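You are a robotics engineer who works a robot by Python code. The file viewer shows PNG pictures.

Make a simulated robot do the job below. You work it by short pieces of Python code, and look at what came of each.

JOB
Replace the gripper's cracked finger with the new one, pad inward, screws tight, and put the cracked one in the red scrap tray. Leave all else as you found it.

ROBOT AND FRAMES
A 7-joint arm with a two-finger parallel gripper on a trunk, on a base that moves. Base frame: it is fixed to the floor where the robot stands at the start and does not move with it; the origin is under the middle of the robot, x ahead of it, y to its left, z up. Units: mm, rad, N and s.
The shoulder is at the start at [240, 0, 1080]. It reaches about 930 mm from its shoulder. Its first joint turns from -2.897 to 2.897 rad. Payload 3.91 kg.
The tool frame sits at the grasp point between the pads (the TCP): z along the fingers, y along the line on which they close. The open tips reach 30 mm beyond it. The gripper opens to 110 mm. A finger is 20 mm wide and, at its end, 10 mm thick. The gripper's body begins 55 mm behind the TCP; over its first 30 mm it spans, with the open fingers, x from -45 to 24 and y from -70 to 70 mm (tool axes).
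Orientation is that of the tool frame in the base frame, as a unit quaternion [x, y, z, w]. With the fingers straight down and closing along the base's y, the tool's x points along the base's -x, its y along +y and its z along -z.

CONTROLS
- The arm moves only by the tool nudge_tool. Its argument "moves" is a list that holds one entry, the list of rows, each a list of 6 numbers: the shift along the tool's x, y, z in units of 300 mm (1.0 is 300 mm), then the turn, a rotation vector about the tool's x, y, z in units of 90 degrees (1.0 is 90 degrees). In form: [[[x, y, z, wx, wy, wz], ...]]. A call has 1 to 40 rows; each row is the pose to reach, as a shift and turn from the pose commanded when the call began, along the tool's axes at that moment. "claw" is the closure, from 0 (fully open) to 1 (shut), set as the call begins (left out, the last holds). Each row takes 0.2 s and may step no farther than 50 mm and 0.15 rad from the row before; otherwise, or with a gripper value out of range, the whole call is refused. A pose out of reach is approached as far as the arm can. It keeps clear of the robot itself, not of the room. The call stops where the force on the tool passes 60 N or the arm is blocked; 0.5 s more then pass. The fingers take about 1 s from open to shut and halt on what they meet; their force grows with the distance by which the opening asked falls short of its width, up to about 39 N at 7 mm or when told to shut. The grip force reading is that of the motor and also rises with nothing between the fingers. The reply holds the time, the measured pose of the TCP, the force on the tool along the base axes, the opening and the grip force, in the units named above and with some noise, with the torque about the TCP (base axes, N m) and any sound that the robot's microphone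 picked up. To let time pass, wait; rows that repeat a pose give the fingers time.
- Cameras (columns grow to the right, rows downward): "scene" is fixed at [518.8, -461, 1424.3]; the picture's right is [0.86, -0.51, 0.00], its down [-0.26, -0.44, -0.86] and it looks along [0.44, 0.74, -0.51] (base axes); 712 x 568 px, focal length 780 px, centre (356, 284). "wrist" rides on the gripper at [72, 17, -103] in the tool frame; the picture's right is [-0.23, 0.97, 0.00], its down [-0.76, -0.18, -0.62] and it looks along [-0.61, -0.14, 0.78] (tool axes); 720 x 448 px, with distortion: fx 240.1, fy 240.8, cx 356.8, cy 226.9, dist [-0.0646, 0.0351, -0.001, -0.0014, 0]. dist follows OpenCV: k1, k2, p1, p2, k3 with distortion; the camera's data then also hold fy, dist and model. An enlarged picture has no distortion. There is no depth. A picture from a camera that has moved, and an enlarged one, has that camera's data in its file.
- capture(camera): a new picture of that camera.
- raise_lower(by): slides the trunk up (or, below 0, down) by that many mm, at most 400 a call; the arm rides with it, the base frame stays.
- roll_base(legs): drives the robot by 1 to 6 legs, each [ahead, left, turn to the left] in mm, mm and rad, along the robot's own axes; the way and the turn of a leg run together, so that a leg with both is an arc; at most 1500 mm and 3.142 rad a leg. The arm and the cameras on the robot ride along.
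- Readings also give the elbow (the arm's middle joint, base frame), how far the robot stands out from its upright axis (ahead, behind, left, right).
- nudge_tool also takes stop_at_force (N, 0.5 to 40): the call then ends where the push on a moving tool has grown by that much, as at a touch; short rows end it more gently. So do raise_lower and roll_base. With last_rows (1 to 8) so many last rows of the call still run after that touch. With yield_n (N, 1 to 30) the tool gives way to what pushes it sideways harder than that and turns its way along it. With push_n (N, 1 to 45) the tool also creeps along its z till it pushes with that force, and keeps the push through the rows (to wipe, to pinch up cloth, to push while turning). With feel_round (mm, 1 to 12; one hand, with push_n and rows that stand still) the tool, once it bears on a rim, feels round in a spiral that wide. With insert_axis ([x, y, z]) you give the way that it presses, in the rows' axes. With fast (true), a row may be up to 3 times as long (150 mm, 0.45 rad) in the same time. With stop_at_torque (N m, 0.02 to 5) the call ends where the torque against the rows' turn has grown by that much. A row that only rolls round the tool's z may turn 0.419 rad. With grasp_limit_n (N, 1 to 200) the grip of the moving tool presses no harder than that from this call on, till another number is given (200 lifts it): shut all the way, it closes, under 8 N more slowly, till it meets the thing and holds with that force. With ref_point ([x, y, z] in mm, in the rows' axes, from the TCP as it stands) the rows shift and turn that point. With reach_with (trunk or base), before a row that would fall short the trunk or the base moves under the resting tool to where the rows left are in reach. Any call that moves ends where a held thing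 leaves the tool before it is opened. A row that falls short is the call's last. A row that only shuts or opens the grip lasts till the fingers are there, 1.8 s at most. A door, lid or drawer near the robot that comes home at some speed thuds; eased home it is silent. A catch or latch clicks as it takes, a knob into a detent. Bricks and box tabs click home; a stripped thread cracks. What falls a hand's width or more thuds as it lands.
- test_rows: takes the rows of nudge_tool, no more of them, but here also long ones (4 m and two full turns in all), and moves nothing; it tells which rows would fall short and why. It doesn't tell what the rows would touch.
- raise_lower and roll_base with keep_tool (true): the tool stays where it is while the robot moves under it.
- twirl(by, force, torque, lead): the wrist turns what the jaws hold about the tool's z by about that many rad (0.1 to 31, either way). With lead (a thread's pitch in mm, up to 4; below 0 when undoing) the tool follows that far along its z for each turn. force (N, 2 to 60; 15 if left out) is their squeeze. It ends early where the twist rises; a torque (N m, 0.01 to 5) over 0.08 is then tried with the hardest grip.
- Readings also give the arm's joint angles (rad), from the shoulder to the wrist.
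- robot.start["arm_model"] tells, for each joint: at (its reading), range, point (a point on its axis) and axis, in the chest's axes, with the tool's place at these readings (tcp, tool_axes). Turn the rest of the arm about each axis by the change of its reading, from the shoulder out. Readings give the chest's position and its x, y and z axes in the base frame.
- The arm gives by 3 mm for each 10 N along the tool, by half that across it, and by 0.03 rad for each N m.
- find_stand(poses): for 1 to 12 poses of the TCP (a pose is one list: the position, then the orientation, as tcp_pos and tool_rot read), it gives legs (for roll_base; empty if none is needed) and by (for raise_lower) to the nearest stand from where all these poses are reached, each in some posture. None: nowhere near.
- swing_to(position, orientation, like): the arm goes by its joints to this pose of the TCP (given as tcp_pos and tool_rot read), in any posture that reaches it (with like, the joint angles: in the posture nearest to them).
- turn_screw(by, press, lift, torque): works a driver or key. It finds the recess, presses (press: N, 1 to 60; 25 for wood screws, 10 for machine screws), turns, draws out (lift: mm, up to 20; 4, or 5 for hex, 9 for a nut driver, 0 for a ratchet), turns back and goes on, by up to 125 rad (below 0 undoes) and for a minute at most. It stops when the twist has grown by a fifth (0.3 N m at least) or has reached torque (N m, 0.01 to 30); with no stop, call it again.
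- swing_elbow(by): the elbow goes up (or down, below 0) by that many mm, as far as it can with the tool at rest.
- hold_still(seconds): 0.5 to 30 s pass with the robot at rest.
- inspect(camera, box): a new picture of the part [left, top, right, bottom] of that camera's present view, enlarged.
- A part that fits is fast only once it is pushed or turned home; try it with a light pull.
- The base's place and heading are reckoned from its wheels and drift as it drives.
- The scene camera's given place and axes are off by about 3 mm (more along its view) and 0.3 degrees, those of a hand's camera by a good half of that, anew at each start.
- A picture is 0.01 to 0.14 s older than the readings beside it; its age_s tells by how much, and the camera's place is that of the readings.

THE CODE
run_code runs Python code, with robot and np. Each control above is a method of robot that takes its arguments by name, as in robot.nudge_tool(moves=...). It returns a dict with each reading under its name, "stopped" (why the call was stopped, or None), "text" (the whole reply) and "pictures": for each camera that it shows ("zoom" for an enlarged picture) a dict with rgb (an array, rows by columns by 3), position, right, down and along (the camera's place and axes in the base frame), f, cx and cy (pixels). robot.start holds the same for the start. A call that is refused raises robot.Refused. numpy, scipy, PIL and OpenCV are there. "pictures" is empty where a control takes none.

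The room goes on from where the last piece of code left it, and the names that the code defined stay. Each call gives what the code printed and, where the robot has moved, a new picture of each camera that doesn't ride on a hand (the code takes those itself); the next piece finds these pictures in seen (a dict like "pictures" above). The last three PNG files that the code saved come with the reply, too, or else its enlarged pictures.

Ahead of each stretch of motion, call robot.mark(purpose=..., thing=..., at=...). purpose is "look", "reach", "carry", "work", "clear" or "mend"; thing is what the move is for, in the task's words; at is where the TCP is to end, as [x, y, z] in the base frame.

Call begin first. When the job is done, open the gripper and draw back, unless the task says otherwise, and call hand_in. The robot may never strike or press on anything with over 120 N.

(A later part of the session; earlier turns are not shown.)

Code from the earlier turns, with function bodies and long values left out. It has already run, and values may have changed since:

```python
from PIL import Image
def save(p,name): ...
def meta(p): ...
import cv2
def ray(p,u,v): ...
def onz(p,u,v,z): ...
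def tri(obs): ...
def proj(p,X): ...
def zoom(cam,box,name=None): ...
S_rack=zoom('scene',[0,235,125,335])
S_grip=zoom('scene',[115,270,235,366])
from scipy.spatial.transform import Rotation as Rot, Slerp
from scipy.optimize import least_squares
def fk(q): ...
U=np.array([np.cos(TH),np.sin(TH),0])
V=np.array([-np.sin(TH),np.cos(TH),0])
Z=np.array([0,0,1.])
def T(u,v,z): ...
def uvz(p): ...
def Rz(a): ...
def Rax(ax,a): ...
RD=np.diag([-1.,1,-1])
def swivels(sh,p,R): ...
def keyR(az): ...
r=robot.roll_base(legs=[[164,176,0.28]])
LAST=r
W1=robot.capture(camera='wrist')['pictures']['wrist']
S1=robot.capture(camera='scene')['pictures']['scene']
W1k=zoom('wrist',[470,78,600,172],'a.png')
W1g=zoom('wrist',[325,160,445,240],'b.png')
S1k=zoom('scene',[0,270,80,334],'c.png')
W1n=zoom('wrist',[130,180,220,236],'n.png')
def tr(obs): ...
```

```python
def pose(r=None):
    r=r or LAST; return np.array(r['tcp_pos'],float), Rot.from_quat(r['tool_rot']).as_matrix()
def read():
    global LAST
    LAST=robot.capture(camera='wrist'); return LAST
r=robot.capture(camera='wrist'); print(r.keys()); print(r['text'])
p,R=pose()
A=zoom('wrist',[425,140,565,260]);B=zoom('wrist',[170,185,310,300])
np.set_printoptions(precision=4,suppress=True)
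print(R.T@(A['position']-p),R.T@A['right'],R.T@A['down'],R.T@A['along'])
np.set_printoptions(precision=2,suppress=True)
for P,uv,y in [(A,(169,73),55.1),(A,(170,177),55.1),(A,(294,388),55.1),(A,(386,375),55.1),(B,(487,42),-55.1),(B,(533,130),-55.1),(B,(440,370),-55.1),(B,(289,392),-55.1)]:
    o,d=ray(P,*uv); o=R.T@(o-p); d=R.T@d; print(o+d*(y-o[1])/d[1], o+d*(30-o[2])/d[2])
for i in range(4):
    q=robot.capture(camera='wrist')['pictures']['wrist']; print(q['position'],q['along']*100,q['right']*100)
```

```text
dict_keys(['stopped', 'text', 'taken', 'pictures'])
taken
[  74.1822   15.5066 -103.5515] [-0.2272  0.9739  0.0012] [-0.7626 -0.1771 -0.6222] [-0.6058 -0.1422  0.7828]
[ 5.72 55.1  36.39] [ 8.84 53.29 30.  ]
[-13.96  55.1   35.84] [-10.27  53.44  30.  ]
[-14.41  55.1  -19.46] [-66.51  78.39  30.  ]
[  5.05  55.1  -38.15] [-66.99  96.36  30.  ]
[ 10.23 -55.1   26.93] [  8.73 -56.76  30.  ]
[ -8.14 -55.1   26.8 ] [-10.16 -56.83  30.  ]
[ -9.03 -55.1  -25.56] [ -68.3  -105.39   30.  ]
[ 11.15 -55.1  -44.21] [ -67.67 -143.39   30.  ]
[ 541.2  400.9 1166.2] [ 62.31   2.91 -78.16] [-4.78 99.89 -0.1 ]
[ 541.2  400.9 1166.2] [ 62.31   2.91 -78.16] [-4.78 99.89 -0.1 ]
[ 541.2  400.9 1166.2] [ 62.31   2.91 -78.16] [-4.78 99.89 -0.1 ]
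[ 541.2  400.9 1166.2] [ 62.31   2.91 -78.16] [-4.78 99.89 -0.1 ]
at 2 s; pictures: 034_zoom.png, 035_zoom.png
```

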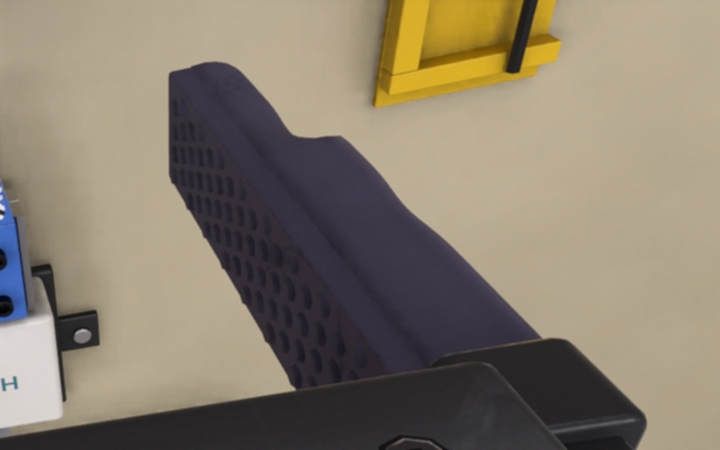

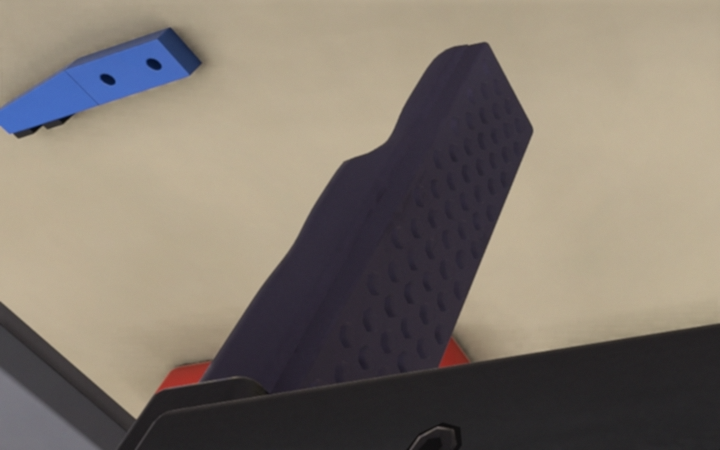

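```python
RT=np.stack([U,V,Z],1)
def tp(r=None):
    p,R=pose(r); return RT.T@p, RT.T@R
def mark(purpose,thing,p): robot.mark(purpose=purpose,thing=thing,at=[float(x) for x in RT@np.array(p,float)])
def row(p0,R0,p,R): return [float(x) for x in np.r_[R0.T@(np.array(p)-p0)/300, Rot.from_matrix(R0.T@R).as_rotvec()/(np.pi/2)]]
def path(p0,R0,wps,step=40,astep=0.12,blend=True,nmin=2):
    ps=[np.array(p0,float)]+[np.array(w[0],float) for w in wps]; Rs=[R0]+[w[1] for w in wps]
    c=[0]
    for i in range(len(wps)):
        c.append(c[-1]+max(np.linalg.norm(ps[i+1]-ps[i])/step,Rot.from_matrix(Rs[i].T@Rs[i+1]).magnitude()/astep,1e-3))
    c=np.array(c); L=c[-1]; ramp=min(1.5,L); n=max(nmin,int(np.ceil(L+ramp)))
    tt=np.linspace(0,1,400); a=ramp/(L+ramp); vel=np.minimum(1,np.minimum(tt,1-tt)/a); s=np.cumsum(vel); s=s/s[-1]*L
    ss=np.clip(np.interp(np.arange(1,n+1)/n,tt,s),0,L); sl=Slerp(c,Rot.from_matrix(np.array(Rs))); P=np.array(ps)
    f=lambda x:np.array([np.interp(x,c,P[:,k]) for k in range(3)])
    out=[]
    for x in ss:
        w=min(0.6,x,L-x) if blend else 0
        out.append((np.mean([f(x+k*w) for k in np.linspace(-1,1,7)],0),sl(x).as_matrix()))
    return out
def show(r):
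    p,R=tp(r); print('t',r['t'],'tcp',p,'z',R[:,2],'x',R[:,0],'F',RT.T@np.array(r['force']),'M',RT.T@np.array(r['moment']),'w',r['gripper_width'],'g',r['grip_force'],'stop',r['stopped'],'q',r['joint angles'])
    ex={k:v for k,v in r.items() if k not in('stopped','text','t','tcp_pos','tool_rot','force','moment','gripper_width','grip_force','joint angles','elbow','trunk travel left (down, up)','robot x, y, heading','stands out','chest position','chest axes','pictures')}
    if ex: print('   ',ex)
def send(rows,**kw):
    global LAST
    LAST=robot.nudge_tool(moves=[rows],**kw); show(LAST); return LAST
def go(wps,step=40,astep=0.12,test=False,**kw):
    p0,R0=tp(); rows=[row(p0,R0,p,R) for p,R in path(p0,R0,wps,step,astep)]
    if test: print(len(rows),robot.test_rows(moves=[rows])['text']); return
    return send(rows,**kw)
def shift(d,n=None,hold=0,rot=None,**kw):
    p0,R0=tp(); d=np.array(d,float); n=n or max(1,int(np.ceil(np.linalg.norm(d)/12)))
    rv=np.zeros(3) if rot is None else np.array(rot)
    rows=[row(p0,R0,p0+d*k/n,Rot.from_rotvec(rv*k/n).as_matrix()@R0) for k in range(1,n+1)]; rows+= [rows[-1]]*hold
    return send(rows,**kw)
def claw(w): return 1-w/110
RK=Rax([1,0,0],-30)@RD
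KG=np.array([828,489,793.5])
pre=KG-RK[:,2]*(26+45)
go([(pre,RK)],test=True)
mark('reach','hex key',pre)
go([(pre-RK[:,2]*50,RK),(pre,RK)],claw=claw(14))
W2=robot.capture(camera='wrist')['pictures']['wrist']; save(W2,'a.png'); R2=LAST; R1=r1=None
```

```text
12 every row is in reach
t 5.1 tcp [829.17 524.91 854.7 ] z [-0.   -0.5  -0.87] x [-1.  0.  0.] F [ 0.3  -1.13 -0.8 ] M [ 0.01 -0.   -0.02] w 14.1 g 0.0 stop None q [-0.302, 1.754, -1.972, 1.257, -1.314, 1.778, -1.674]
    {"joints allow a turn about the tool's z of": [4.712, -1.222]}
at 5 s; pictures: scene, a.png
```

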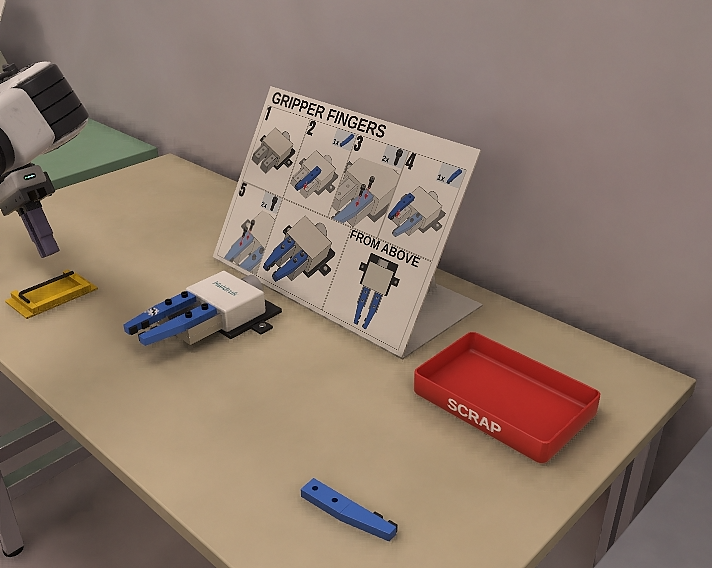

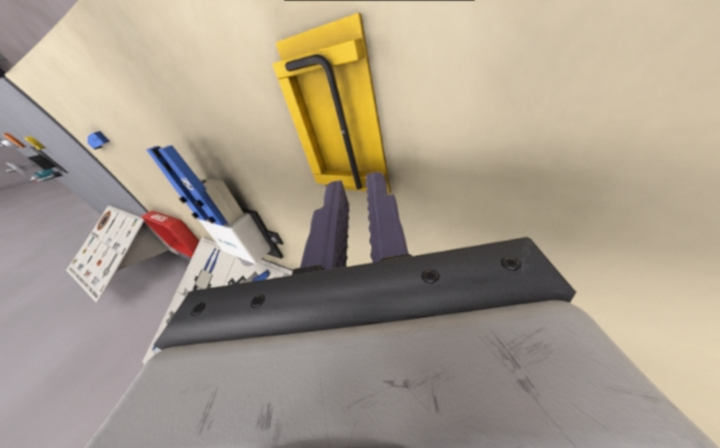

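```python
W2a=zoom('wrist',[255,5,405,100],'a.png'); W2b=zoom('wrist',[275,120,425,215],'b.png'); S2=zoom('scene',[0,225,120,321],'c.png')
W2g=zoom('wrist',[135,140,315,265])
```

```text
at 5 s; pictures: a.png, b.png, c.png
```

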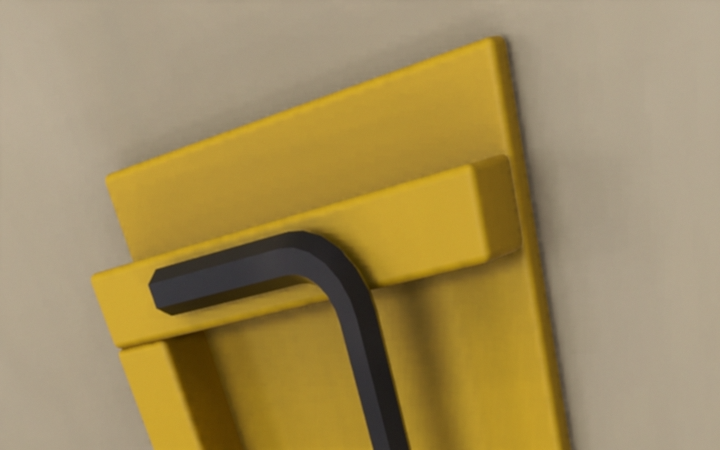

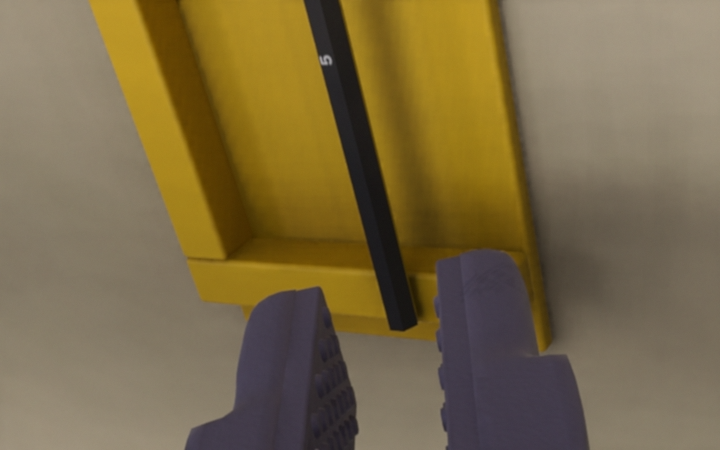

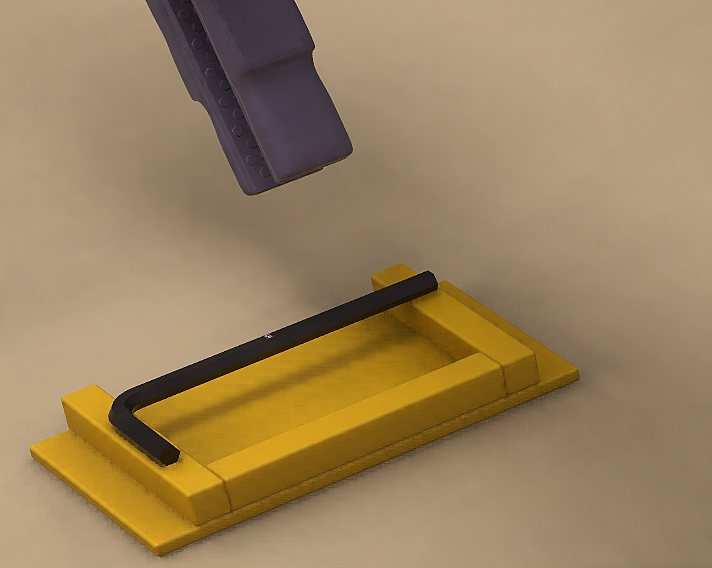

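```python
CAL={'w':np.zeros(6),'s':np.zeros(6)}
def is_scene(P): return P['position'][1]<-400
def cam(P,c=None):
    if c is None: c=CAL['s' if is_scene(P) else 'w']
    Rc=RT.T@np.stack([P['right'],P['down'],P['along']],1); u,_,vt=np.linalg.svd(Rc); Rc=u@vt
    return RT.T@np.array(P['position'])+Rc@c[:3], Rc@Rot.from_rotvec(c[3:]).as_matrix()
def cproj(P,X,c=None):
    o,Rc=cam(P,c); Y=(np.atleast_2d(X)-o)@Rc; return np.stack([P['cx']+P['f']*Y[:,0]/Y[:,2],P['cy']+P['f']*Y[:,1]/Y[:,2]],1)
def cray(P,u,v):
    o,Rc=cam(P); d=Rc@np.array([(u-P['cx'])/P['f'],(v-P['cy'])/P['f'],1]); return o,d/np.linalg.norm(d)
def cz(P,u,v,z): o,d=cray(P,u,v); return o+d*(z-o[2])/d[2]
def ctri(obs):
    A=np.zeros((3,3));b=np.zeros(3);Rr=[cray(*o) for o in obs]
    for o,d in Rr: M=np.eye(3)-np.outer(d,d);A+=M;b+=M@o
    X=np.linalg.solve(A,b); return X,np.array([np.linalg.norm(np.cross(X-o,d)) for o,d in Rr])
p,R=tp(); o,Rc=cam(W2a,np.zeros(6)); print(R.T@(o-p),(R.T@Rc).T*100)
HC_t=(R.T@(o-p)+np.array([74.18,15.51,-103.55]))/2
HC_R=Rot.from_matrix([R.T@Rc,np.array([[-0.2272,0.9739,0.0012],[-0.7626,-0.1771,-0.6222],[-0.6058,-0.1422,0.7828]]).T]).mean().as_matrix()
def toolof(P):
    o,Rc=cam(P,np.zeros(6)); R=Rc@HC_R.T; return o-R@HC_t,R
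OBS={
'c2':[(W1k,243,73),(W2a,106,177),(S2,158,546)],'c4':[(W1k,493,13),(W2a,494,38),(S2,30,446)],'barc':[(W1k,254,117),(W2a,91,277),(S2,191,496)],
'bl1':[(W1k,506,62),(W2a,472,165),(S2,62,397)],'bl2':[(W1k,498,95),(W2a,488,261),(S2,95,384)],'j1':[(W1k,251,153),(W2a,119,349),(S2,224,483)],
'i1':[(W1k,285,148),(W2a,165,341),(S2,207,465)],'five':[(W1k,403,249),(W2b,326,60),(S2,268,336)],'i2':[(W1k,244,382),(W2b,224,259),(S2,479,352)],
'j2':[(W1k,211,389),(W2b,188,258),(S2,501,367)],'fc':[(W1k,208,414),(W2b,201,301),(S2,534,354)],'tip':[(W1k,316,123),(W2a,160,291),(S2,171,456)],
'sF':[(S_grip,316,179),(W1g,435,280)],'sB':[(S_grip,411,135),(W1g,446,352)],'oF':[(S_grip,435,254),(W1g,280,308)],'oB':[(S_grip,532,207),(W1g,297,380)]}
TOBS=[(A,A,(9.5,55.1,30),169,73),(A,A,(-9.5,55.1,30),170,177),(B,B,(9.5,-55.1,30),487,42),(B,B,(-9.5,-55.1,30),533,130),
(W2b,W2b,(9.5,-7.05,30),320,287),(W2b,W2b,(9.5,7.05,30),437,261),(S2,W2b,(9.5,-7.05,30),278,183),(S2,W2b,(9.5,7.05,30),256,194)]
def bundle(verbose=True):
    names=list(OBS); X0=np.array([ctri(OBS[n])[0] for n in names])
    def res(x):
        cw,cs=x[:6],x[6:12]; X=x[12:].reshape(-1,3); out=[cw/np.r_[[2]*3,[.0035]*3],cs/np.r_[[6]*3,[.008]*3]]
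        for n,Xi in zip(names,X):
            for P,u,v in OBS[n]: out.append((cproj(P,Xi,cs if is_scene(P) else cw)[0]-[u,v])/1.5)
        for P,Wp,t,u,v in TOBS:
            p,R=toolof(Wp); out.append((cproj(P,p+R@np.array(t),cs if is_scene(P) else cw)[0]-[u,v])/2.5)
        return np.concatenate(out)
    s=least_squares(res,np.r_[CAL['w'],CAL['s'],X0.ravel()],x_scale='jac',loss='soft_l1')
    CAL['w']=s.x[:6];CAL['s']=s.x[6:12]; PTS=dict(zip(names,s.x[12:].reshape(-1,3)))
    print('w',s.x[:3],np.degrees(s.x[3:6]),'s',s.x[6:9],np.degrees(s.x[9:12]),'rms',np.sqrt(np.mean(s.fun**2)))
    if verbose:
        for n in names: print(n,PTS[n],[np.round(cproj(P,PTS[n])[0]-[u,v],1).tolist() for P,u,v in OBS[n]])
        print(s.fun[-2*len(TOBS):]*2.5)
    return PTS
PTS=bundle()
```

```text
[  73.49   16.77 -101.39] [[-22.75  97.38  -0.01]
 [-76.02 -17.77 -62.5 ]
 [-60.86 -14.21  78.07]]
w [ 0.68 -1.17 -2.25] [-0.26 -0.    0.22] s [-2.83  7.7  -3.26] [ 0.37  0.14 -0.02] rms 0.6440871021295045
c2 [743.3  438.66 781.08] [[0.8, 2.1], [-0.2, -0.1], [-0.3, 1.2]]
c4 [743.64 507.97 781.53] [[0.5, 1.2], [-0.1, -0.4], [0.6, 0.4]]
barc [754.22 438.52 791.16] [[0.4, 3.8], [-0.1, -0.1], [-0.7, 0.8]]
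bl1 [754.5  507.86 791.85] [[0.1, -1.0], [-0.0, 0.4], [-0.1, 0.1]]
bl2 [763.87 507.86 792.26] [[-0.7, 0.9], [0.2, -1.0], [0.8, -1.6]]
j1 [763.7  438.87 791.23] [[-0.6, 0.5], [0.2, -1.1], [0.7, -1.5]]
i1 [764.27 449.02 791.42] [[0.5, -0.9], [-0.2, 0.5], [0.2, 0.6]]
five [803.   487.94 797.54] [[0.2, -0.4], [-0.1, 0.4], [-0.1, 0.4]]
i2 [841.03 448.39 792.34] [[-0.3, -1.2], [-0.0, 0.6], [-0.1, 0.0]]
j2 [841.69 438.27 791.5 ] [[0.6, -0.8], [-0.2, 0.1], [0.7, 0.1]]
fc [851.1  437.9  791.91] [[-0.8, -0.7], [0.2, -0.1], [0.0, -0.9]]
tip [758.06 454.8  794.67] [[-0.3, -0.1], [0.0, 0.2], [-0.4, -0.0]]
sF [871.81 250.36 833.08] [[-0.2, 0.3], [0.1, 0.5]]
sB [899.69 250.19 833.33] [[0.1, -0.1], [-0.0, -0.2]]
oF [871.42 202.57 832.72] [[-0.4, 0.5], [0.1, 1.0]]
oB [899.77 202.31 833.12] [[0.2, -0.3], [-0.1, -0.5]]
[-0.73 -0.74 -1.41 -1.78  0.55  0.72  1.5   0.38  6.01 -1.26 -6.53  2.17
 -4.77  0.11 -0.11 -2.62]
at 5 s; pictures: none, as the robot has not moved
```

```python
print(W1['position'],W1k['position'],W2['position'],W2a['position'],robot.capture(camera='wrist')['pictures']['wrist']['position'])
print(W2['along']*100,W2a['along']*100)
LAST=robot.hold_still(seconds=0.5); print(LAST['text']); P=robot.capture(camera='wrist')['pictures']['wrist']; print(P['position'],P['along']*100)
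p,R=tp(); o,Rc=cam(P,np.zeros(6)); print(p,R.T@(o-p),(R.T@Rc).T*100); print(pre)
```

```text
[ 541.2  400.9 1166.2] [ 541.2  400.9 1166.2] [561.1 777.7 934.1] [561.1 777.7 934.1] [561.1 777.7 934.1]
[ 72.72 -32.46 -60.49] [ 72.72 -32.46 -60.49]
t: 5.6
tcp_pos: [649.8, 735.4, 854.9]
tool_rot: [-0.137, 0.956, -0.256, 0.036]
force: [-0.1, -0.5, 0.0]
mean force: [-0.38, -0.25, 0.23]
moment: [-0.01, 0.0, 0.02]
gripper_width: 14.1
grip_force: 0.2
joint angles: [-0.3, 1.754, -1.97, 1.257, -1.314, 1.778, -1.674]
elbow: [650.5, 486.1, 1131.9]
trunk travel left (down, up): [-595.0, 87.0]
robot x, y, heading: [133.3, 197.7, 0.28]
stands out: [684.0, 340.0, 530.0, 340.0]
chest position: [270.7, 236.1, 1080.8]
chest axes: [[0.9617, 0.274, 0.0], [-0.274, 0.9617, 0.0], [0.0, 0.0, 1.0]]
[561.2 777.6 934.4] [ 72.65 -32.42 -60.59]
[829.17 524.91 854.9 ] [  73.31   16.95 -101.44] [[-22.93  97.34   0.1 ]
 [-76.08 -17.85 -62.4 ]
 [-60.72 -14.38  78.15]]
[828.   524.5  854.99]
at 6 s; pictures: scene
```

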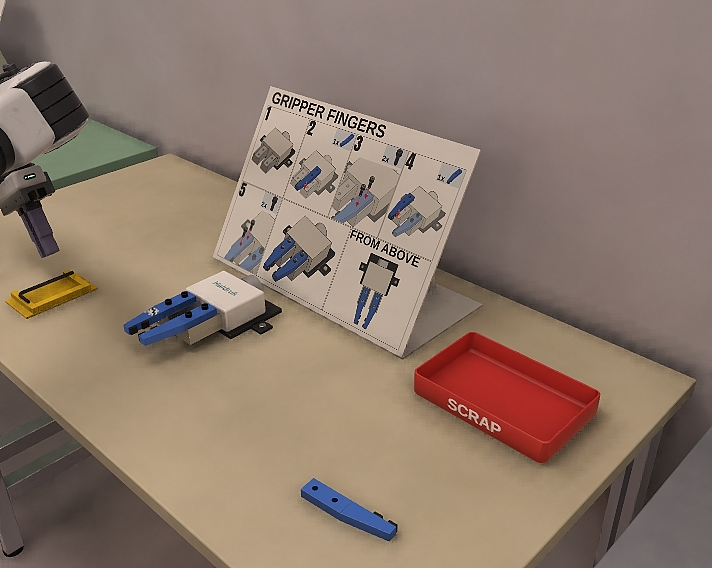

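```python
HC_t=np.array([72.,17,-103])
TOBS=[(A,A,(9.5,55.9,30),169,73),(A,A,(-9.5,55.9,30),170,177),(B,B,(9.5,-55.9,30),487,42),(B,B,(-9.5,-55.9,30),533,130),
(W2b,W2b,(9.5,-7.85,30),320,287),(W2b,W2b,(9.5,7.85,30),437,261),(S2,W2b,(9.5,-7.85,30),278,183),(S2,W2b,(9.5,7.85,30),256,194)]
PTS=bundle()
p,R=toolof(W2b); print(p)
zk=PTS['five'][2]-2.6
ka=cz(W2a,390,448,zk);kb=cz(W2b,323,2,zk);kc=cz(W2b,403,323,zk)
print(ka,kb,kc)
for k in (ka,kb,kc,PTS['tip']): print(R.T@(k-p))
```

```text
w [-0.45 -2.44 -4.35] [-0.25 -0.04  0.21] s [-4.35  6.8  -7.73] [0.28 0.19 0.01] rms 0.5534471257419538
c2 [740.71 437.91 781.61] [[0.8, 1.8], [-0.2, 0.0], [-0.5, 1.2]]
c4 [741.08 507.41 781.88] [[0.7, 0.7], [-0.1, -0.1], [0.3, 0.7]]
barc [751.67 437.77 791.71] [[0.3, 3.6], [-0.1, -0.1], [-0.8, 0.8]]
bl1 [751.99 507.29 792.22] [[0.2, -1.4], [-0.1, 0.6], [-0.4, 0.4]]
bl2 [761.41 507.27 792.61] [[-0.7, 0.6], [0.2, -0.8], [0.6, -1.4]]
j1 [761.19 438.12 791.78] [[-0.6, 0.4], [0.2, -1.0], [0.7, -1.6]]
i1 [761.76 448.29 791.94] [[0.5, -1.0], [-0.2, 0.6], [0.1, 0.5]]
five [800.66 487.3  797.96] [[0.2, -0.2], [-0.1, 0.2], [-0.0, 0.3]]
i2 [838.75 447.65 792.82] [[-0.4, -0.8], [0.1, 0.1], [0.1, -0.4]]
j2 [839.4  437.51 791.99] [[0.4, -0.4], [-0.1, -0.4], [0.9, -0.3]]
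fc [848.83 437.16 792.43] [[-0.9, -0.2], [0.3, -0.5], [0.1, -1.5]]
tip [755.53 454.08 795.19] [[-0.3, -0.3], [0.1, 0.3], [-0.6, -0.0]]
sF [869.49 249.56 833.52] [[-0.3, 0.3], [0.1, 0.6]]
sB [897.44 249.39 833.73] [[0.1, -0.1], [-0.0, -0.2]]
oF [869.09 201.73 833.2 ] [[-0.4, 0.6], [0.1, 1.1]]
oB [897.5  201.46 833.55] [[0.2, -0.3], [-0.1, -0.5]]
[ 0.73 -0.96 -0.03 -2.91 -0.66  1.07 -0.08 -0.16  0.68 -0.   -1.21  1.13
 -1.13  0.98  1.53 -0.9 ]
[827.87 523.98 853.53]
[780.   487.25 795.36] [793.21 487.54 795.36] [847.92 486.83 795.36]
[47.92 -2.64 68.71]
[34.71 -2.39 68.57]
[-20.01  -3.    68.96]
[ 72.39 -31.26  85.46]
at 6 s; pictures: none, as the robot has not moved
```

```python
def trows(pts): return [[float(a)/300 for a in p]+[0.,0.,0.] for p in pts]
p,R=tp(); d=np.array([2.5,-2.9,43.3])
mark('reach','hex key',p+R@d)
send(trows([(1.5,-1.8,10),(2.5,-2.9,25),(2.5,-2.9,38),d]),stop_at_force=6)
W3=zoom('wrist',[275,120,425,215],'a.png'); S3=zoom('scene',[0,235,120,331],'b.png'); R3=LAST
```

```text
t 7.8 tcp [826.64 499.72 818.6 ] z [-0.   -0.5  -0.87] x [-1. -0.  0.] F [-0.33  0.3   0.4 ] M [-0.01 -0.02 -0.01] w 14.1 g 0.1 stop None q [-0.248, 1.717, -2.0, 1.332, -1.349, 1.719, -1.642]
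    {"joints allow a turn about the tool's z of": [4.712, -1.222]}
at 8 s; pictures: scene, a.png, b.png
```

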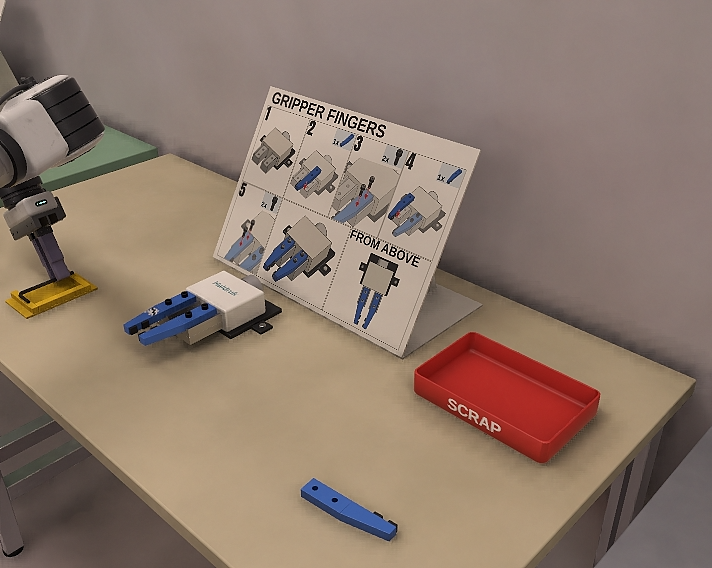

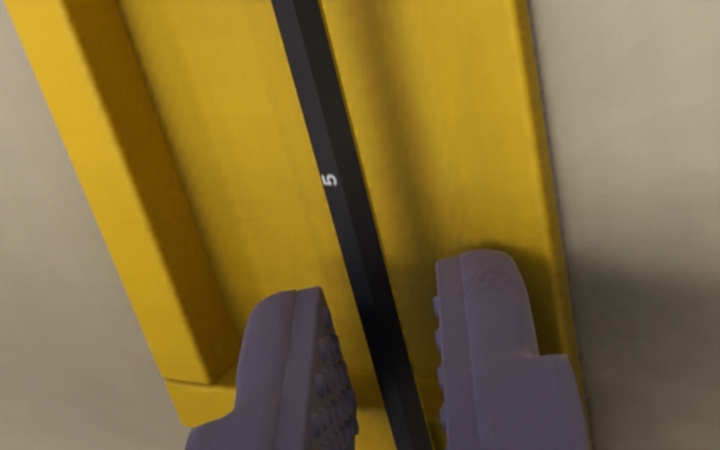

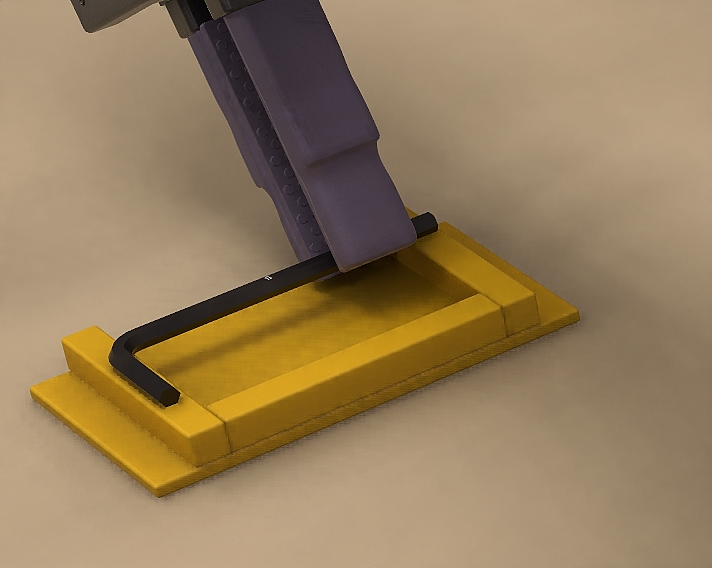

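```python
p,R=toolof(W3); print(p,tp()[0])
print(cproj(W3,PTS['five']),cproj(W3,PTS['i2']),cproj(W3,PTS['j2']),cproj(S3,p+R@np.array([9.5,-7.85,30])))
print(R.T@(cz(W3,296,0,zk)-p),R.T@(cz(W3,415,448,zk)-p),R.T@(kb-p))
W3a=zoom('wrist',[240,5,390,100],'a.png')
```

```text
[824.55 501.01 818.63] [826.64 499.72 818.6 ]
[[336.46 192.69]] [[214.24 391.64]] [[172.36 385.69]] [[334.37 272.17]]
[45.62 -0.46 27.08] [-17.45  -1.01  27.42] [31.36 -0.07 26.86]
at 8 s; pictures: a.png
```

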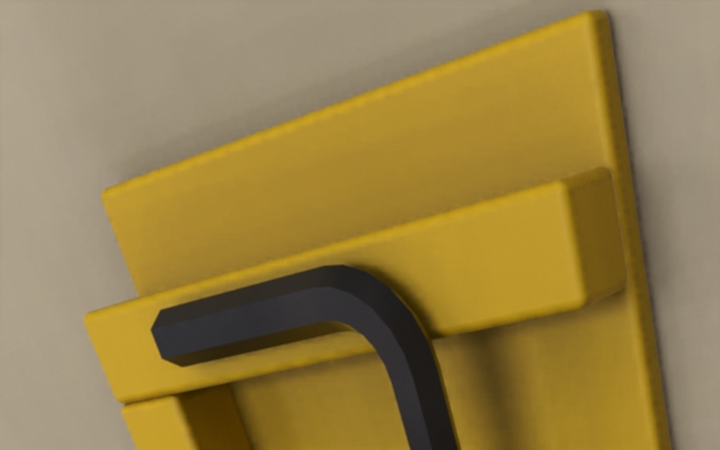

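```python
R1={'tcp_pos':[617.0,406.3,1062.8],'tool_rot':[-0.138,0.99,0.0,0.001]}
for P in (W1k,W1g,W1n,A,B): P['tool']=tp(R1)
for P in (W2a,W2b,W2g): P['tool']=tp(R2)
for P in (W3,W3a): P['tool']=tp(R3)
def zoom(c,box,name=None):
    P=robot.inspect(camera=c,box=[int(b) for b in box])['pictures']['zoom']; P['tool']=tp()
    if name: save(P,name)
    return P
MIX=0.5
def rawR(P):
    Rc=RT.T@np.stack([P['right'],P['down'],P['along']],1); u,_,vt=np.linalg.svd(Rc); return u@vt
def toolof(P):
    if P.get('_mix')!=MIX:
        p,R=P['tool']; Rk=rawR(P)@HC_R.T
        P['_t']=(p,R@Rot.from_rotvec(MIX*Rot.from_matrix(R.T@Rk).as_rotvec()).as_matrix()); P['_mix']=MIX
    return P['_t']
def cam(P,c=None):
    if c is None: c=CAL['s' if is_scene(P) else 'w']
    if is_scene(P): Rc=rawR(P); o=RT.T@np.array(P['position'])
    else: p,R=toolof(P); Rc=R@HC_R; o=p+R@HC_t
    return o+Rc@c[:3], Rc@Rot.from_rotvec(c[3:]).as_matrix()
for n,o in {'c2':(W3a,103,191),'c4':(W3a,591,11),'barc':(W3a,84,315),'bl1':(W3a,565,181),'bl2':(W3a,584,305),'j1':(W3a,122,405),'i1':(W3a,177,395),'tip':(W3a,163,338),'five':(W3,329,180),'i2':(W3,211,384),'j2':(W3,166,379)}.items(): OBS[n].append(o)
TOBS.append((S3,W3,(9.5,-7.85,30),343,272))
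for MIX in (0,1,0.5):
    PTS=bundle(MIX==0.5)
p,R=toolof(W3); zk=PTS['five'][2]-2.6
print(R.T@(cz(W3,296,0,zk)-p),R.T@(cz(W3,415,448,zk)-p),R.T@(PTS['tip']-p))
```

```text
w [ 0.72 -0.39 -4.46] [ 0.48 -0.45  0.25] s [-10.13   7.76 -11.8 ] [0.18 0.5  0.47] rms 1.9981268919072621
w [ 0.84  0.02 -4.48] [ 0.61 -0.53  0.45] s [-12.87  10.1  -13.51] [0.21 0.63 0.66] rms 2.009216993154763
w [ 0.78 -0.19 -4.47] [ 0.54 -0.49  0.35] s [-11.48   8.93 -12.65] [0.19 0.56 0.56] rms 2.0008165654851933
c2 [739.95 437.83 782.91] [[0.5, 0.2], [-6.8, -0.3], [-1.3, 1.1], [1.4, 0.8]]
c4 [741.08 507.11 783.21] [[1.2, -0.0], [-16.0, -0.1], [0.2, 1.4], [1.2, 0.3]]
barc [751.02 437.55 792.98] [[0.0, 2.3], [-7.0, -1.2], [-1.4, 0.5], [1.8, 0.9]]
bl1 [752.23 507.07 793.27] [[0.8, -1.7], [-13.2, -0.2], [-0.0, 1.3], [1.3, 0.8]]
bl2 [761.69 506.92 793.62] [[-0.1, 0.8], [-12.8, -2.3], [1.1, -0.5], [2.0, 0.4]]
j1 [760.86 437.93 793.04] [[-0.5, 0.4], [-5.5, -0.6], [0.9, -2.6], [3.2, -0.4]]
i1 [761.34 447.98 793.08] [[0.3, -1.5], [-7.3, -0.7], [-0.1, 0.5], [1.5, 1.6]]
five [800.89 486.6  798.89] [[0.7, 1.2], [-10.0, -2.9], [0.6, 0.4], [1.7, 0.8]]
i2 [838.64 447.02 793.17] [[0.1, 1.0], [-3.4, -3.0], [0.1, -0.1], [2.0, 0.8]]
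j2 [839.01 436.6  792.67] [[0.5, 1.4], [-5.5, -3.3], [0.7, -0.6], [2.3, 0.2]]
fc [848.89 436.82 792.39] [[0.1, 1.8], [0.2, -3.0], [0.4, -1.1]]
tip [755.2  453.58 796.66] [[-0.7, -0.6], [-10.0, 0.1], [-0.4, -0.7], [2.5, 0.0]]
sF [868.46 249.81 832.29] [[-0.3, 0.4], [0.1, 0.6]]
sB [896.46 249.43 832.24] [[-0.2, 0.3], [0.1, 0.5]]
oF [867.78 202.12 831.67] [[-0.3, 0.4], [0.1, 0.6]]
oB [896.28 201.64 831.77] [[0.1, -0.2], [-0.0, -0.3]]
[-1.46 -2.99 -0.83 -4.36  0.76  2.22  1.3   1.24 -0.09 -0.06 -2.63  0.52
 -1.85 -3.03  0.54 -4.6   0.11  0.88]
[45.81  0.03 25.76] [-16.58  -0.83  26.22] [ 71.47 -28.95  42.03]
at 8 s; pictures: none, as the robot has not moved
```

```python
send(trows([(0,-0.3,1.3)]),stop_at_force=4)
RKEY=LAST
send(trows([(0,0,0)]),claw=1.0)
W4=zoom('wrist',[275,120,425,215],'a.png'); W4a=zoom('wrist',[240,5,390,100],'c.png'); S4=zoom('scene',[0,235,120,331],'b.png')
```

```text
t 8.3 tcp [827.63 500.99 819.3 ] z [-0.   -0.5  -0.87] x [-1. -0.  0.] F [0.61 0.66 3.3 ] M [ 0.03 -0.02  0.  ] w 14.1 g 0.0 stop None q [-0.246, 1.719, -2.0, 1.337, -1.349, 1.717, -1.641]
    {"joints allow a turn about the tool's z of": [4.712, -1.222]}
t 9.1 tcp [825.15 498.9  818.5 ] z [-0.   -0.5  -0.87] x [-1. -0.  0.] F [-0.06 -0.19  2.6 ] M [-0.03  0.08  0.04] w 4.0 g 39.1 stop None q [-0.244, 1.719, -2.0, 1.34, -1.349, 1.719, -1.641]
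    {'mean force': [0.32, 0.16, 2.16], "joints allow a turn about the tool's z of": [4.712, -1.222]}
at 9 s; pictures: scene, a.png, c.png, b.png
```

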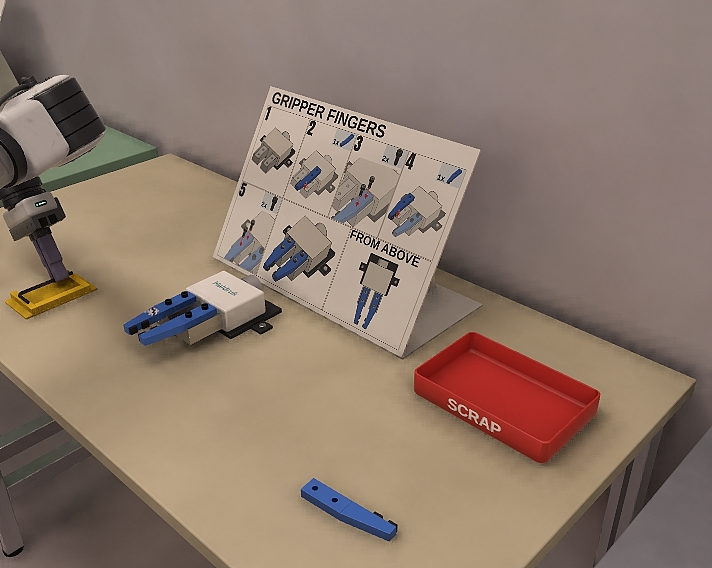

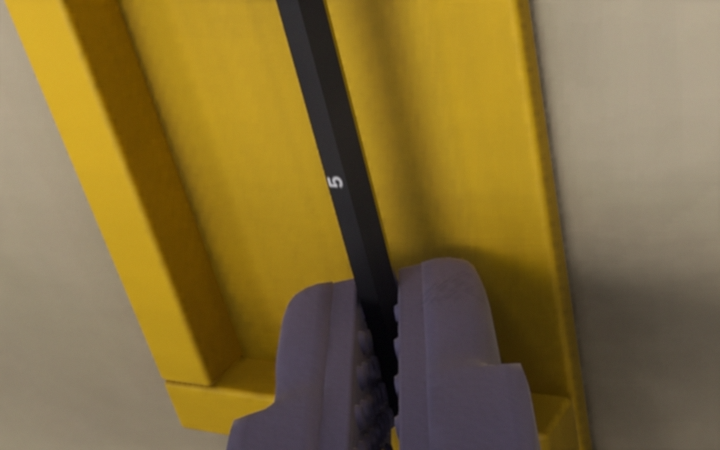

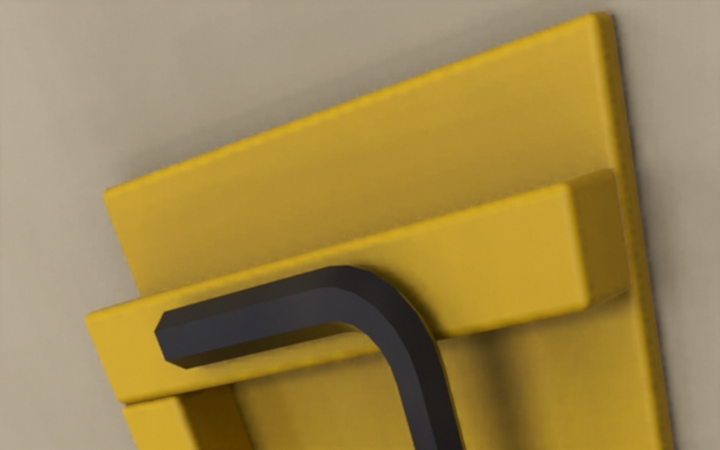

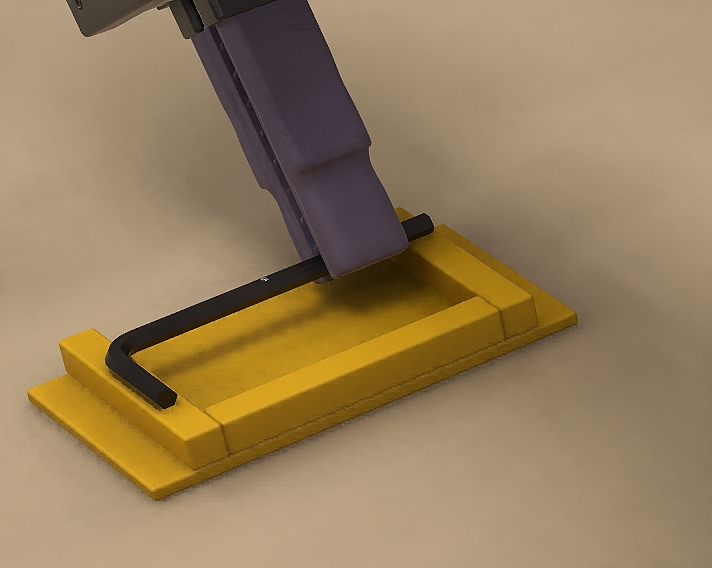

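```python
def rect(P,c,half=8,res=30,gain=None):
    # top view: up = +u, left = +v
    n=int(2*half*res); g=(np.arange(n)+.5)/res-half
    uu,vv=np.meshgrid(-g,-g,indexing='ij'); X=np.stack([c[0]+uu.ravel(),c[1]+vv.ravel(),np.full(n*n,c[2])],1)
    m=cproj(P,X).reshape(n,n,2).astype(np.float32)
    im=cv2.remap(np.asarray(P['rgb']).astype(np.float32),m[...,0],m[...,1],cv2.INTER_CUBIC)
    if gain: im=im*gain
    return np.clip(im,0,255).astype(np.uint8)
Ss=zoom('scene',[150,275,212,325],'a.png')
print(Ss['f'])
ims=[rect(Ss,PTS[n],gain=5) for n in('sF','sB')]; ims2=[rect(W1g,PTS[n],gain=3.5) for n in('sF','sB')]
Image.fromarray(np.vstack([np.hstack(ims),np.hstack(ims2)])).save('b.png')
```

```text
8864.0
at 9 s; pictures: a.png, b.png
```

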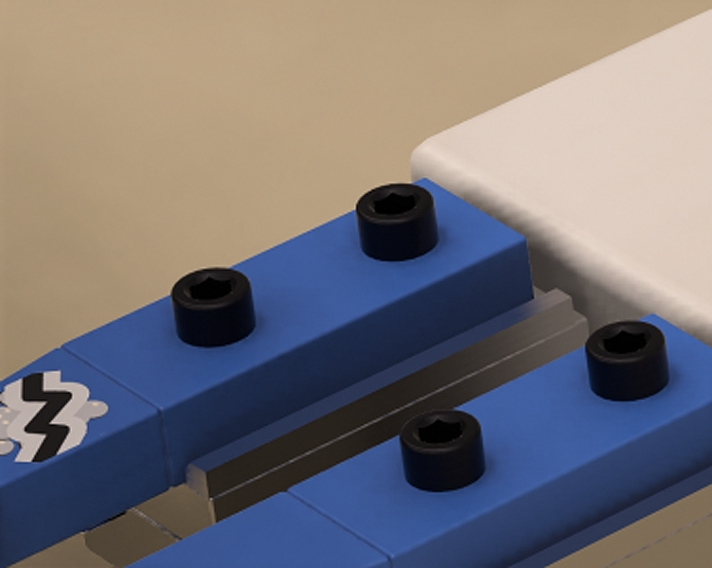

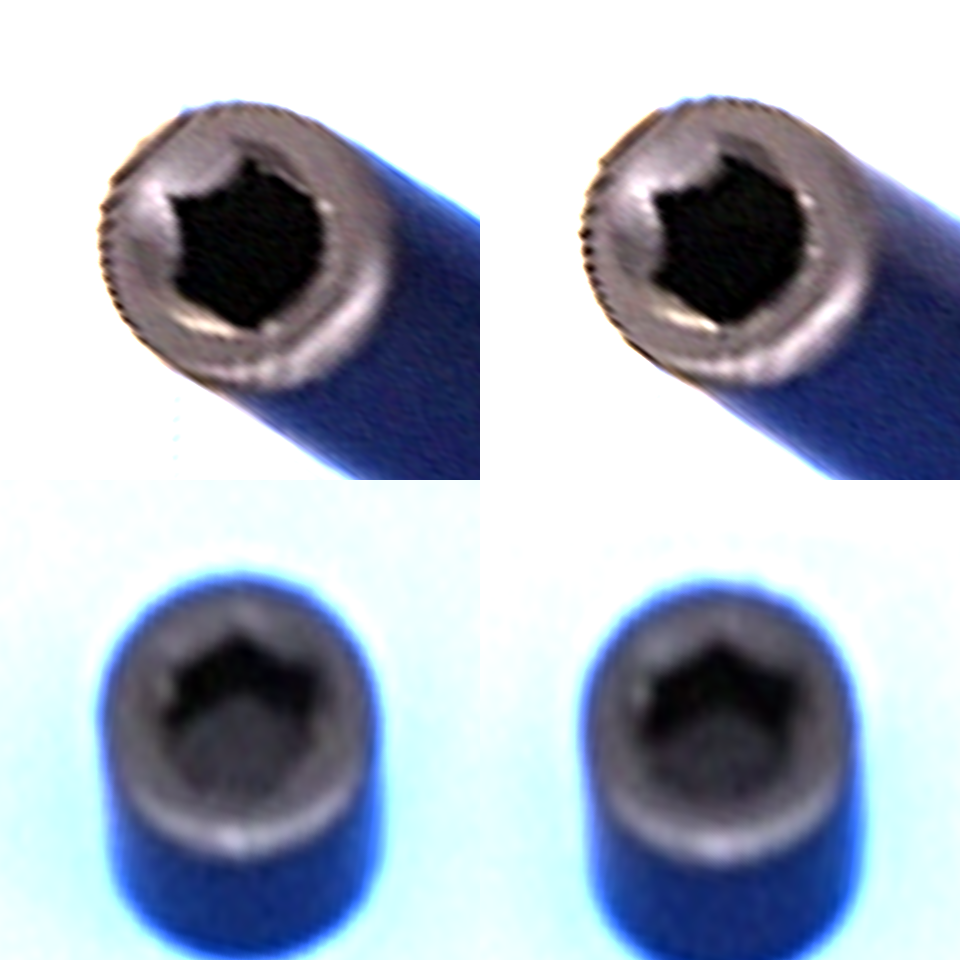

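```python
# pose filter: readings are noisy, commands are exact
class Est: pass
E=Est()
def meas(r):
    P=robot.capture(camera='wrist')['pictures']['wrist']; Rk=rawR(P)@HC_R.T; pk=RT.T@np.array(P['position'])-Rk@HC_t
    p,R=tp(r); return (p+pk)/2, Rot.from_matrix([R,Rk]).mean().as_matrix(), pk
def campos(P): Rk=rawR(P)@HC_R.T; return RT.T@np.array(P['position'])-Rk@HC_t
d23=RK@np.array([2.5,-2.9,43.3]); d34=RK@np.array([0,-0.3,1.3])
c=[tp(R2)[0]+d23+d34,campos(W2a)+d23+d34,tp(R3)[0]+d34,campos(W3)+d34,tp(RKEY)[0],tp()[0],campos(W4)]
print(np.array(c)); E.p=np.mean(c,0); E.R=Rot.from_matrix([tp(R2)[1],tp(R3)[1],tp(RKEY)[1],tp()[1],rawR(W3)@HC_R.T,rawR(W4)@HC_R.T]).mean().as_matrix(); E.n=4
print(E.p,np.degrees(Rot.from_matrix(E.R@RK.T).as_rotvec()))
KEYHOME=(E.p.copy(),E.R.copy())
def send(rows,free=None,**kw):
    global LAST
    LAST=robot.nudge_tool(moves=[rows],**kw); show(LAST)
    if free is None: free=LAST['stopped'] is None and not any(k in kw for k in('push_n','yield_n'))
    pm,Rm,pk=meas(LAST); l=np.array(rows[-1])
    pc=E.p+E.R@l[:3]*300; Rc=E.R@Rot.from_rotvec(l[3:]*np.pi/2).as_matrix()
    dr=Rot.from_matrix(Rm@Rc.T).as_rotvec()
    print('    innov',pm-pc,np.degrees(dr),end=' ')
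    if free and np.linalg.norm(pm-pc)<5: E.n=min(E.n+1,8); k=1/E.n
    else: E.n=1;k=1
    E.p=pc+k*(pm-pc); E.R=Rot.from_rotvec(k*dr).as_matrix()@Rc; print('est',E.p)
    return LAST
def go(wps,step=40,astep=0.12,test=False,hold=0,**kw):
    rows=[row(E.p,E.R,p,R) for p,R in path(E.p,E.R,wps,step,astep)]; rows+=[rows[-1]]*hold
    if test: print(len(rows),robot.test_rows(moves=[rows])['text']); return
    return send(rows,**kw)
def shift(d,n=None,hold=0,rot=None,**kw):
    p0,R0=E.p,E.R; d=np.array(d,float); n=n or max(1,int(np.ceil(np.linalg.norm(d)/12)))
    rv=np.zeros(3) if rot is None else np.array(rot)
    rows=[row(p0,R0,p0+d*k/n,Rot.from_rotvec(rv*k/n).as_matrix()@R0) for k in range(1,n+1)]; rows+= [rows[-1]]*hold
    return send(rows,**kw)
def zoom(c,box,name=None):
    P=robot.inspect(camera=c,box=[int(b) for b in box])['pictures']['zoom']; P['tool']=(E.p.copy(),E.R.copy())
    if name: save(P,name)
    return P
TIP=np.array([71,-28.8,42.3])
RW=keyR(-90); print(RW)
tgt=np.array([870,250,833+12])-RW@TIP; print(tgt)
up=E.p+np.array([0,0,45])
for sgn in (1,):
    Rm=Rax([1,0,0],-45)@RD@Rz(90*sgn)
    wps=[(up,E.R),(np.array([815,400,945]),Rm),(tgt+[0,10,30],RW),(tgt,RW)]
    go(wps,test=True)
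    print(np.array([p+R@TIP for p,R in path(E.p,E.R,wps)])[::3])
```

```text
[[826.67 499.84 817.68]
 [825.37 498.91 816.5 ]
 [826.64 498.81 817.62]
 [824.55 500.1  817.65]
 [827.63 500.99 819.3 ]
 [825.15 498.9  818.5 ]
 [825.43 500.09 817.95]]
[825.92 499.66 817.89] [0.02 0.05 0.06]
[[ 1.    0.    0.  ]
 [ 0.   -0.5  -0.87]
 [ 0.    0.87 -0.5 ]]
[799.   272.23 891.09]
30 would fall short: row 29, 30 (row 29: joint 6, 7 at its end (1 is at the shoulder); short by 6.0 mm and 1.71 rad; another posture of the arm reaches the last pose; with reach_with the robot looks for a place from which the rows are in reach)
[[754.95 453.51 809.94]
 [749.45 451.28 843.93]
 [749.23 447.91 847.43]
 [757.33 442.01 851.49]
 [772.41 431.48 857.95]
 [793.05 413.09 861.03]
 [817.63 384.05 852.77]
 [840.68 349.05 852.59]
 [858.82 309.18 859.82]
 [869.3  266.01 871.9 ]]
at 9 s; pictures: scene
```

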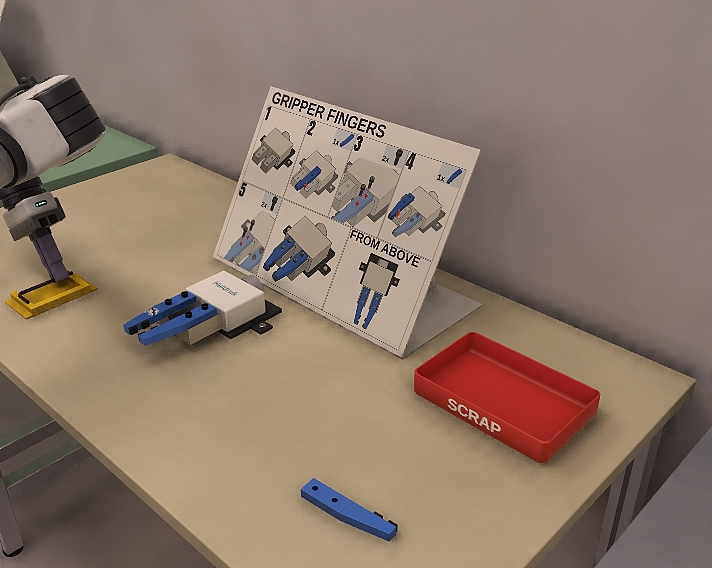

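```python
def chest(r=None):
    r=r or LAST; return RT.T@np.array(r['chest position']), RT.T@np.array(r['chest axes']).T
def FK(q,dz=0):
    c,Rc=chest(); p,R,pts=fk(q); c=c+[0,0,dz]; return c+Rc@p,Rc@R,c+pts@Rc.T
def IK(p,R,q0,dz=0,q3=None):
    def f(q):
        a,b,_=FK(q,dz); o=[(a-p)/100,Rot.from_matrix(b@R.T).as_rotvec(),(q-q0)*1e-3]
        if q3 is not None: o.append([q[2]-q3])
        return np.concatenate(o)
    s=least_squares(f,q0); return s.x,np.linalg.norm(s.fun[:6])
qn=np.array(LAST['joint angles']); print(FK(qn)[0],chest()[0])
for az in (-90,-30,30):
    R=keyR(az); p=np.array([870,250,833])-R@TIP
    for dz in (0,80):
        for q3 in (-2,-2.3,-2.5):
            q0=qn.copy(); q0[6]=1; q,e=IK(p,R,q0,dz,q3); print(az,dz,q,round(e,4),FK(q,dz)[2][3])
```

```text
[825.1  498.51 818.47] [ 325.7   151.13 1080.8 ]
-90 0 [ 0.16  1.78 -2.    1.85 -1.42  2.15  1.63] 0.0 [ 781.64  125.01 1140.11]
-90 0 [-0.03  2.04 -2.3   1.85 -1.22  1.85  1.54] 0.0 [ 756.64  183.71 1223.07]
-90 0 [-0.17  2.16 -2.5   1.85 -1.11  1.69  1.48] 0.0 [ 733.73  223.23 1256.03]
-90 80 [ 0.17  1.52 -2.    1.77 -1.64  2.21  1.64] 0.0 [ 784.79  119.92 1129.56]
-90 80 [-0.02  1.81 -2.3   1.77 -1.37  1.87  1.62] 0.0 [ 780.71  181.12 1223.22]
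-90 80 [-0.16  1.94 -2.5   1.77 -1.23  1.68  1.57] 0.0 [ 764.16  226.07 1263.79]
-30 0 [ 0.63  1.73 -2.    2.51 -2.52  2.    0.82] 0.0 [ 732.08  -37.   1123.25]
-30 0 [ 0.32  2.18 -2.3   2.51 -2.24  1.62  1.22] 0.0 [ 726.45   76.72 1267.75]
-30 0 [ 0.12  2.33 -2.5   2.51 -2.18  1.45  1.35] 0.0 [ 707.56  137.45 1307.16]
-30 80 [ 1.04  0.83 -2.01  2.4  -3.48  2.03 -0.07] 0.0147 [582.67 -54.7  907.69]
-30 80 [ 0.45  1.74 -2.3   2.4  -2.56  1.88  1.07] 0.0 [ 759.67   17.26 1200.15]
-30 80 [ 0.2   1.97 -2.5   2.4  -2.38  1.68  1.33] 0.0 [ 765.93  102.52 1273.9 ]
30 0 [ 1.29  1.78 -2.    2.39 -3.03  0.51 -0.01] 0.0 [ 553.91 -182.07 1142.11]
30 0 [ 1.01  2.18 -2.3   2.39 -3.62  0.6   0.88] 0.0 [ 611.06  -98.41 1266.54]
30 0 [ 0.82  2.31 -2.5   2.39 -3.76  0.71  1.16] 0.0 [ 634.17  -43.6  1303.72]
30 80 [ 1.46  1.22 -2.    2.29 -2.76  0.59 -0.81] 0.0 [ 491.46 -177.85 1024.24]
30 80 [ 1.09  1.8  -2.3   2.29 -3.54  0.6   0.48] 0.0 [ 610.72 -154.5  1220.33]
30 80 [ 0.87  1.99 -2.5   2.29 -3.74  0.74  0.88] 0.0 [ 658.69  -97.79 1282.8 ]
at 9 s; pictures: none, as the robot has not moved
```

```python
tgt=np.array([870,255,833+35])-RW@TIP
mark('carry','hex key',tgt)
LAST=robot.raise_lower(by=80); show(LAST); E.p=E.p+[0,0,80]; print(meas(LAST)[0]-E.p, LAST['trunk travel left (down, up)'])
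qn=np.array(LAST['joint angles'])
qg,e=IK(tgt,RW,np.array([-0.12,1.9,-2.43,1.77,-1.27,1.75,1.58]),0,-2.42); print(qg,e)
for s in np.linspace(0,1,11):
    p,R,_=FK(qn+(qg-qn)*s); print(p,p+R@TIP)
zoom('wrist',[275,120,425,215],'a.png'); zoom('wrist',[240,5,390,100],'c.png');
```

```text
t 10.7 tcp [826.97 499.41 897.  ] z [-0.   -0.5  -0.87] x [-1.  0.  0.] F [ 0.04 -0.22 -0.6 ] M [ 0.01 -0.02  0.  ] w 4.0 g 39.5 stop None q [-0.246, 1.719, -2.004, 1.339, -1.347, 1.714, -1.641]
[ 0.79  0.1  -1.28] [-675.0, 7.0]
[-0.12  1.99 -2.42  1.81 -1.21  1.75  1.56] 9.249349953889109e-08
[825.85 499.46 896.57] [754.84 453.34 874.44]
[824.24 481.2  896.1 ] [748.37 452.81 862.98]
[822.64 461.83 895.82] [749.06 450.62 849.79]
[820.97 441.42 895.87] [756.76 444.97 836.51]
[819.14 420.04 896.36] [770.58 434.38 824.97]
[817.05 397.79 897.41] [788.99 417.84 816.97]
[814.59 374.75 899.12] [809.88 394.99 814.1 ]
[811.67 351.04 901.57] [830.85 366.11 817.52]
[808.17 326.8  904.85] [849.36 332.11 827.82]
[803.98 302.15 909.01] [863.06 294.46 844.9 ]
[799.   277.23 914.09] [870. 255. 868.]
at 11 s; pictures: scene, a.png, c.png
```

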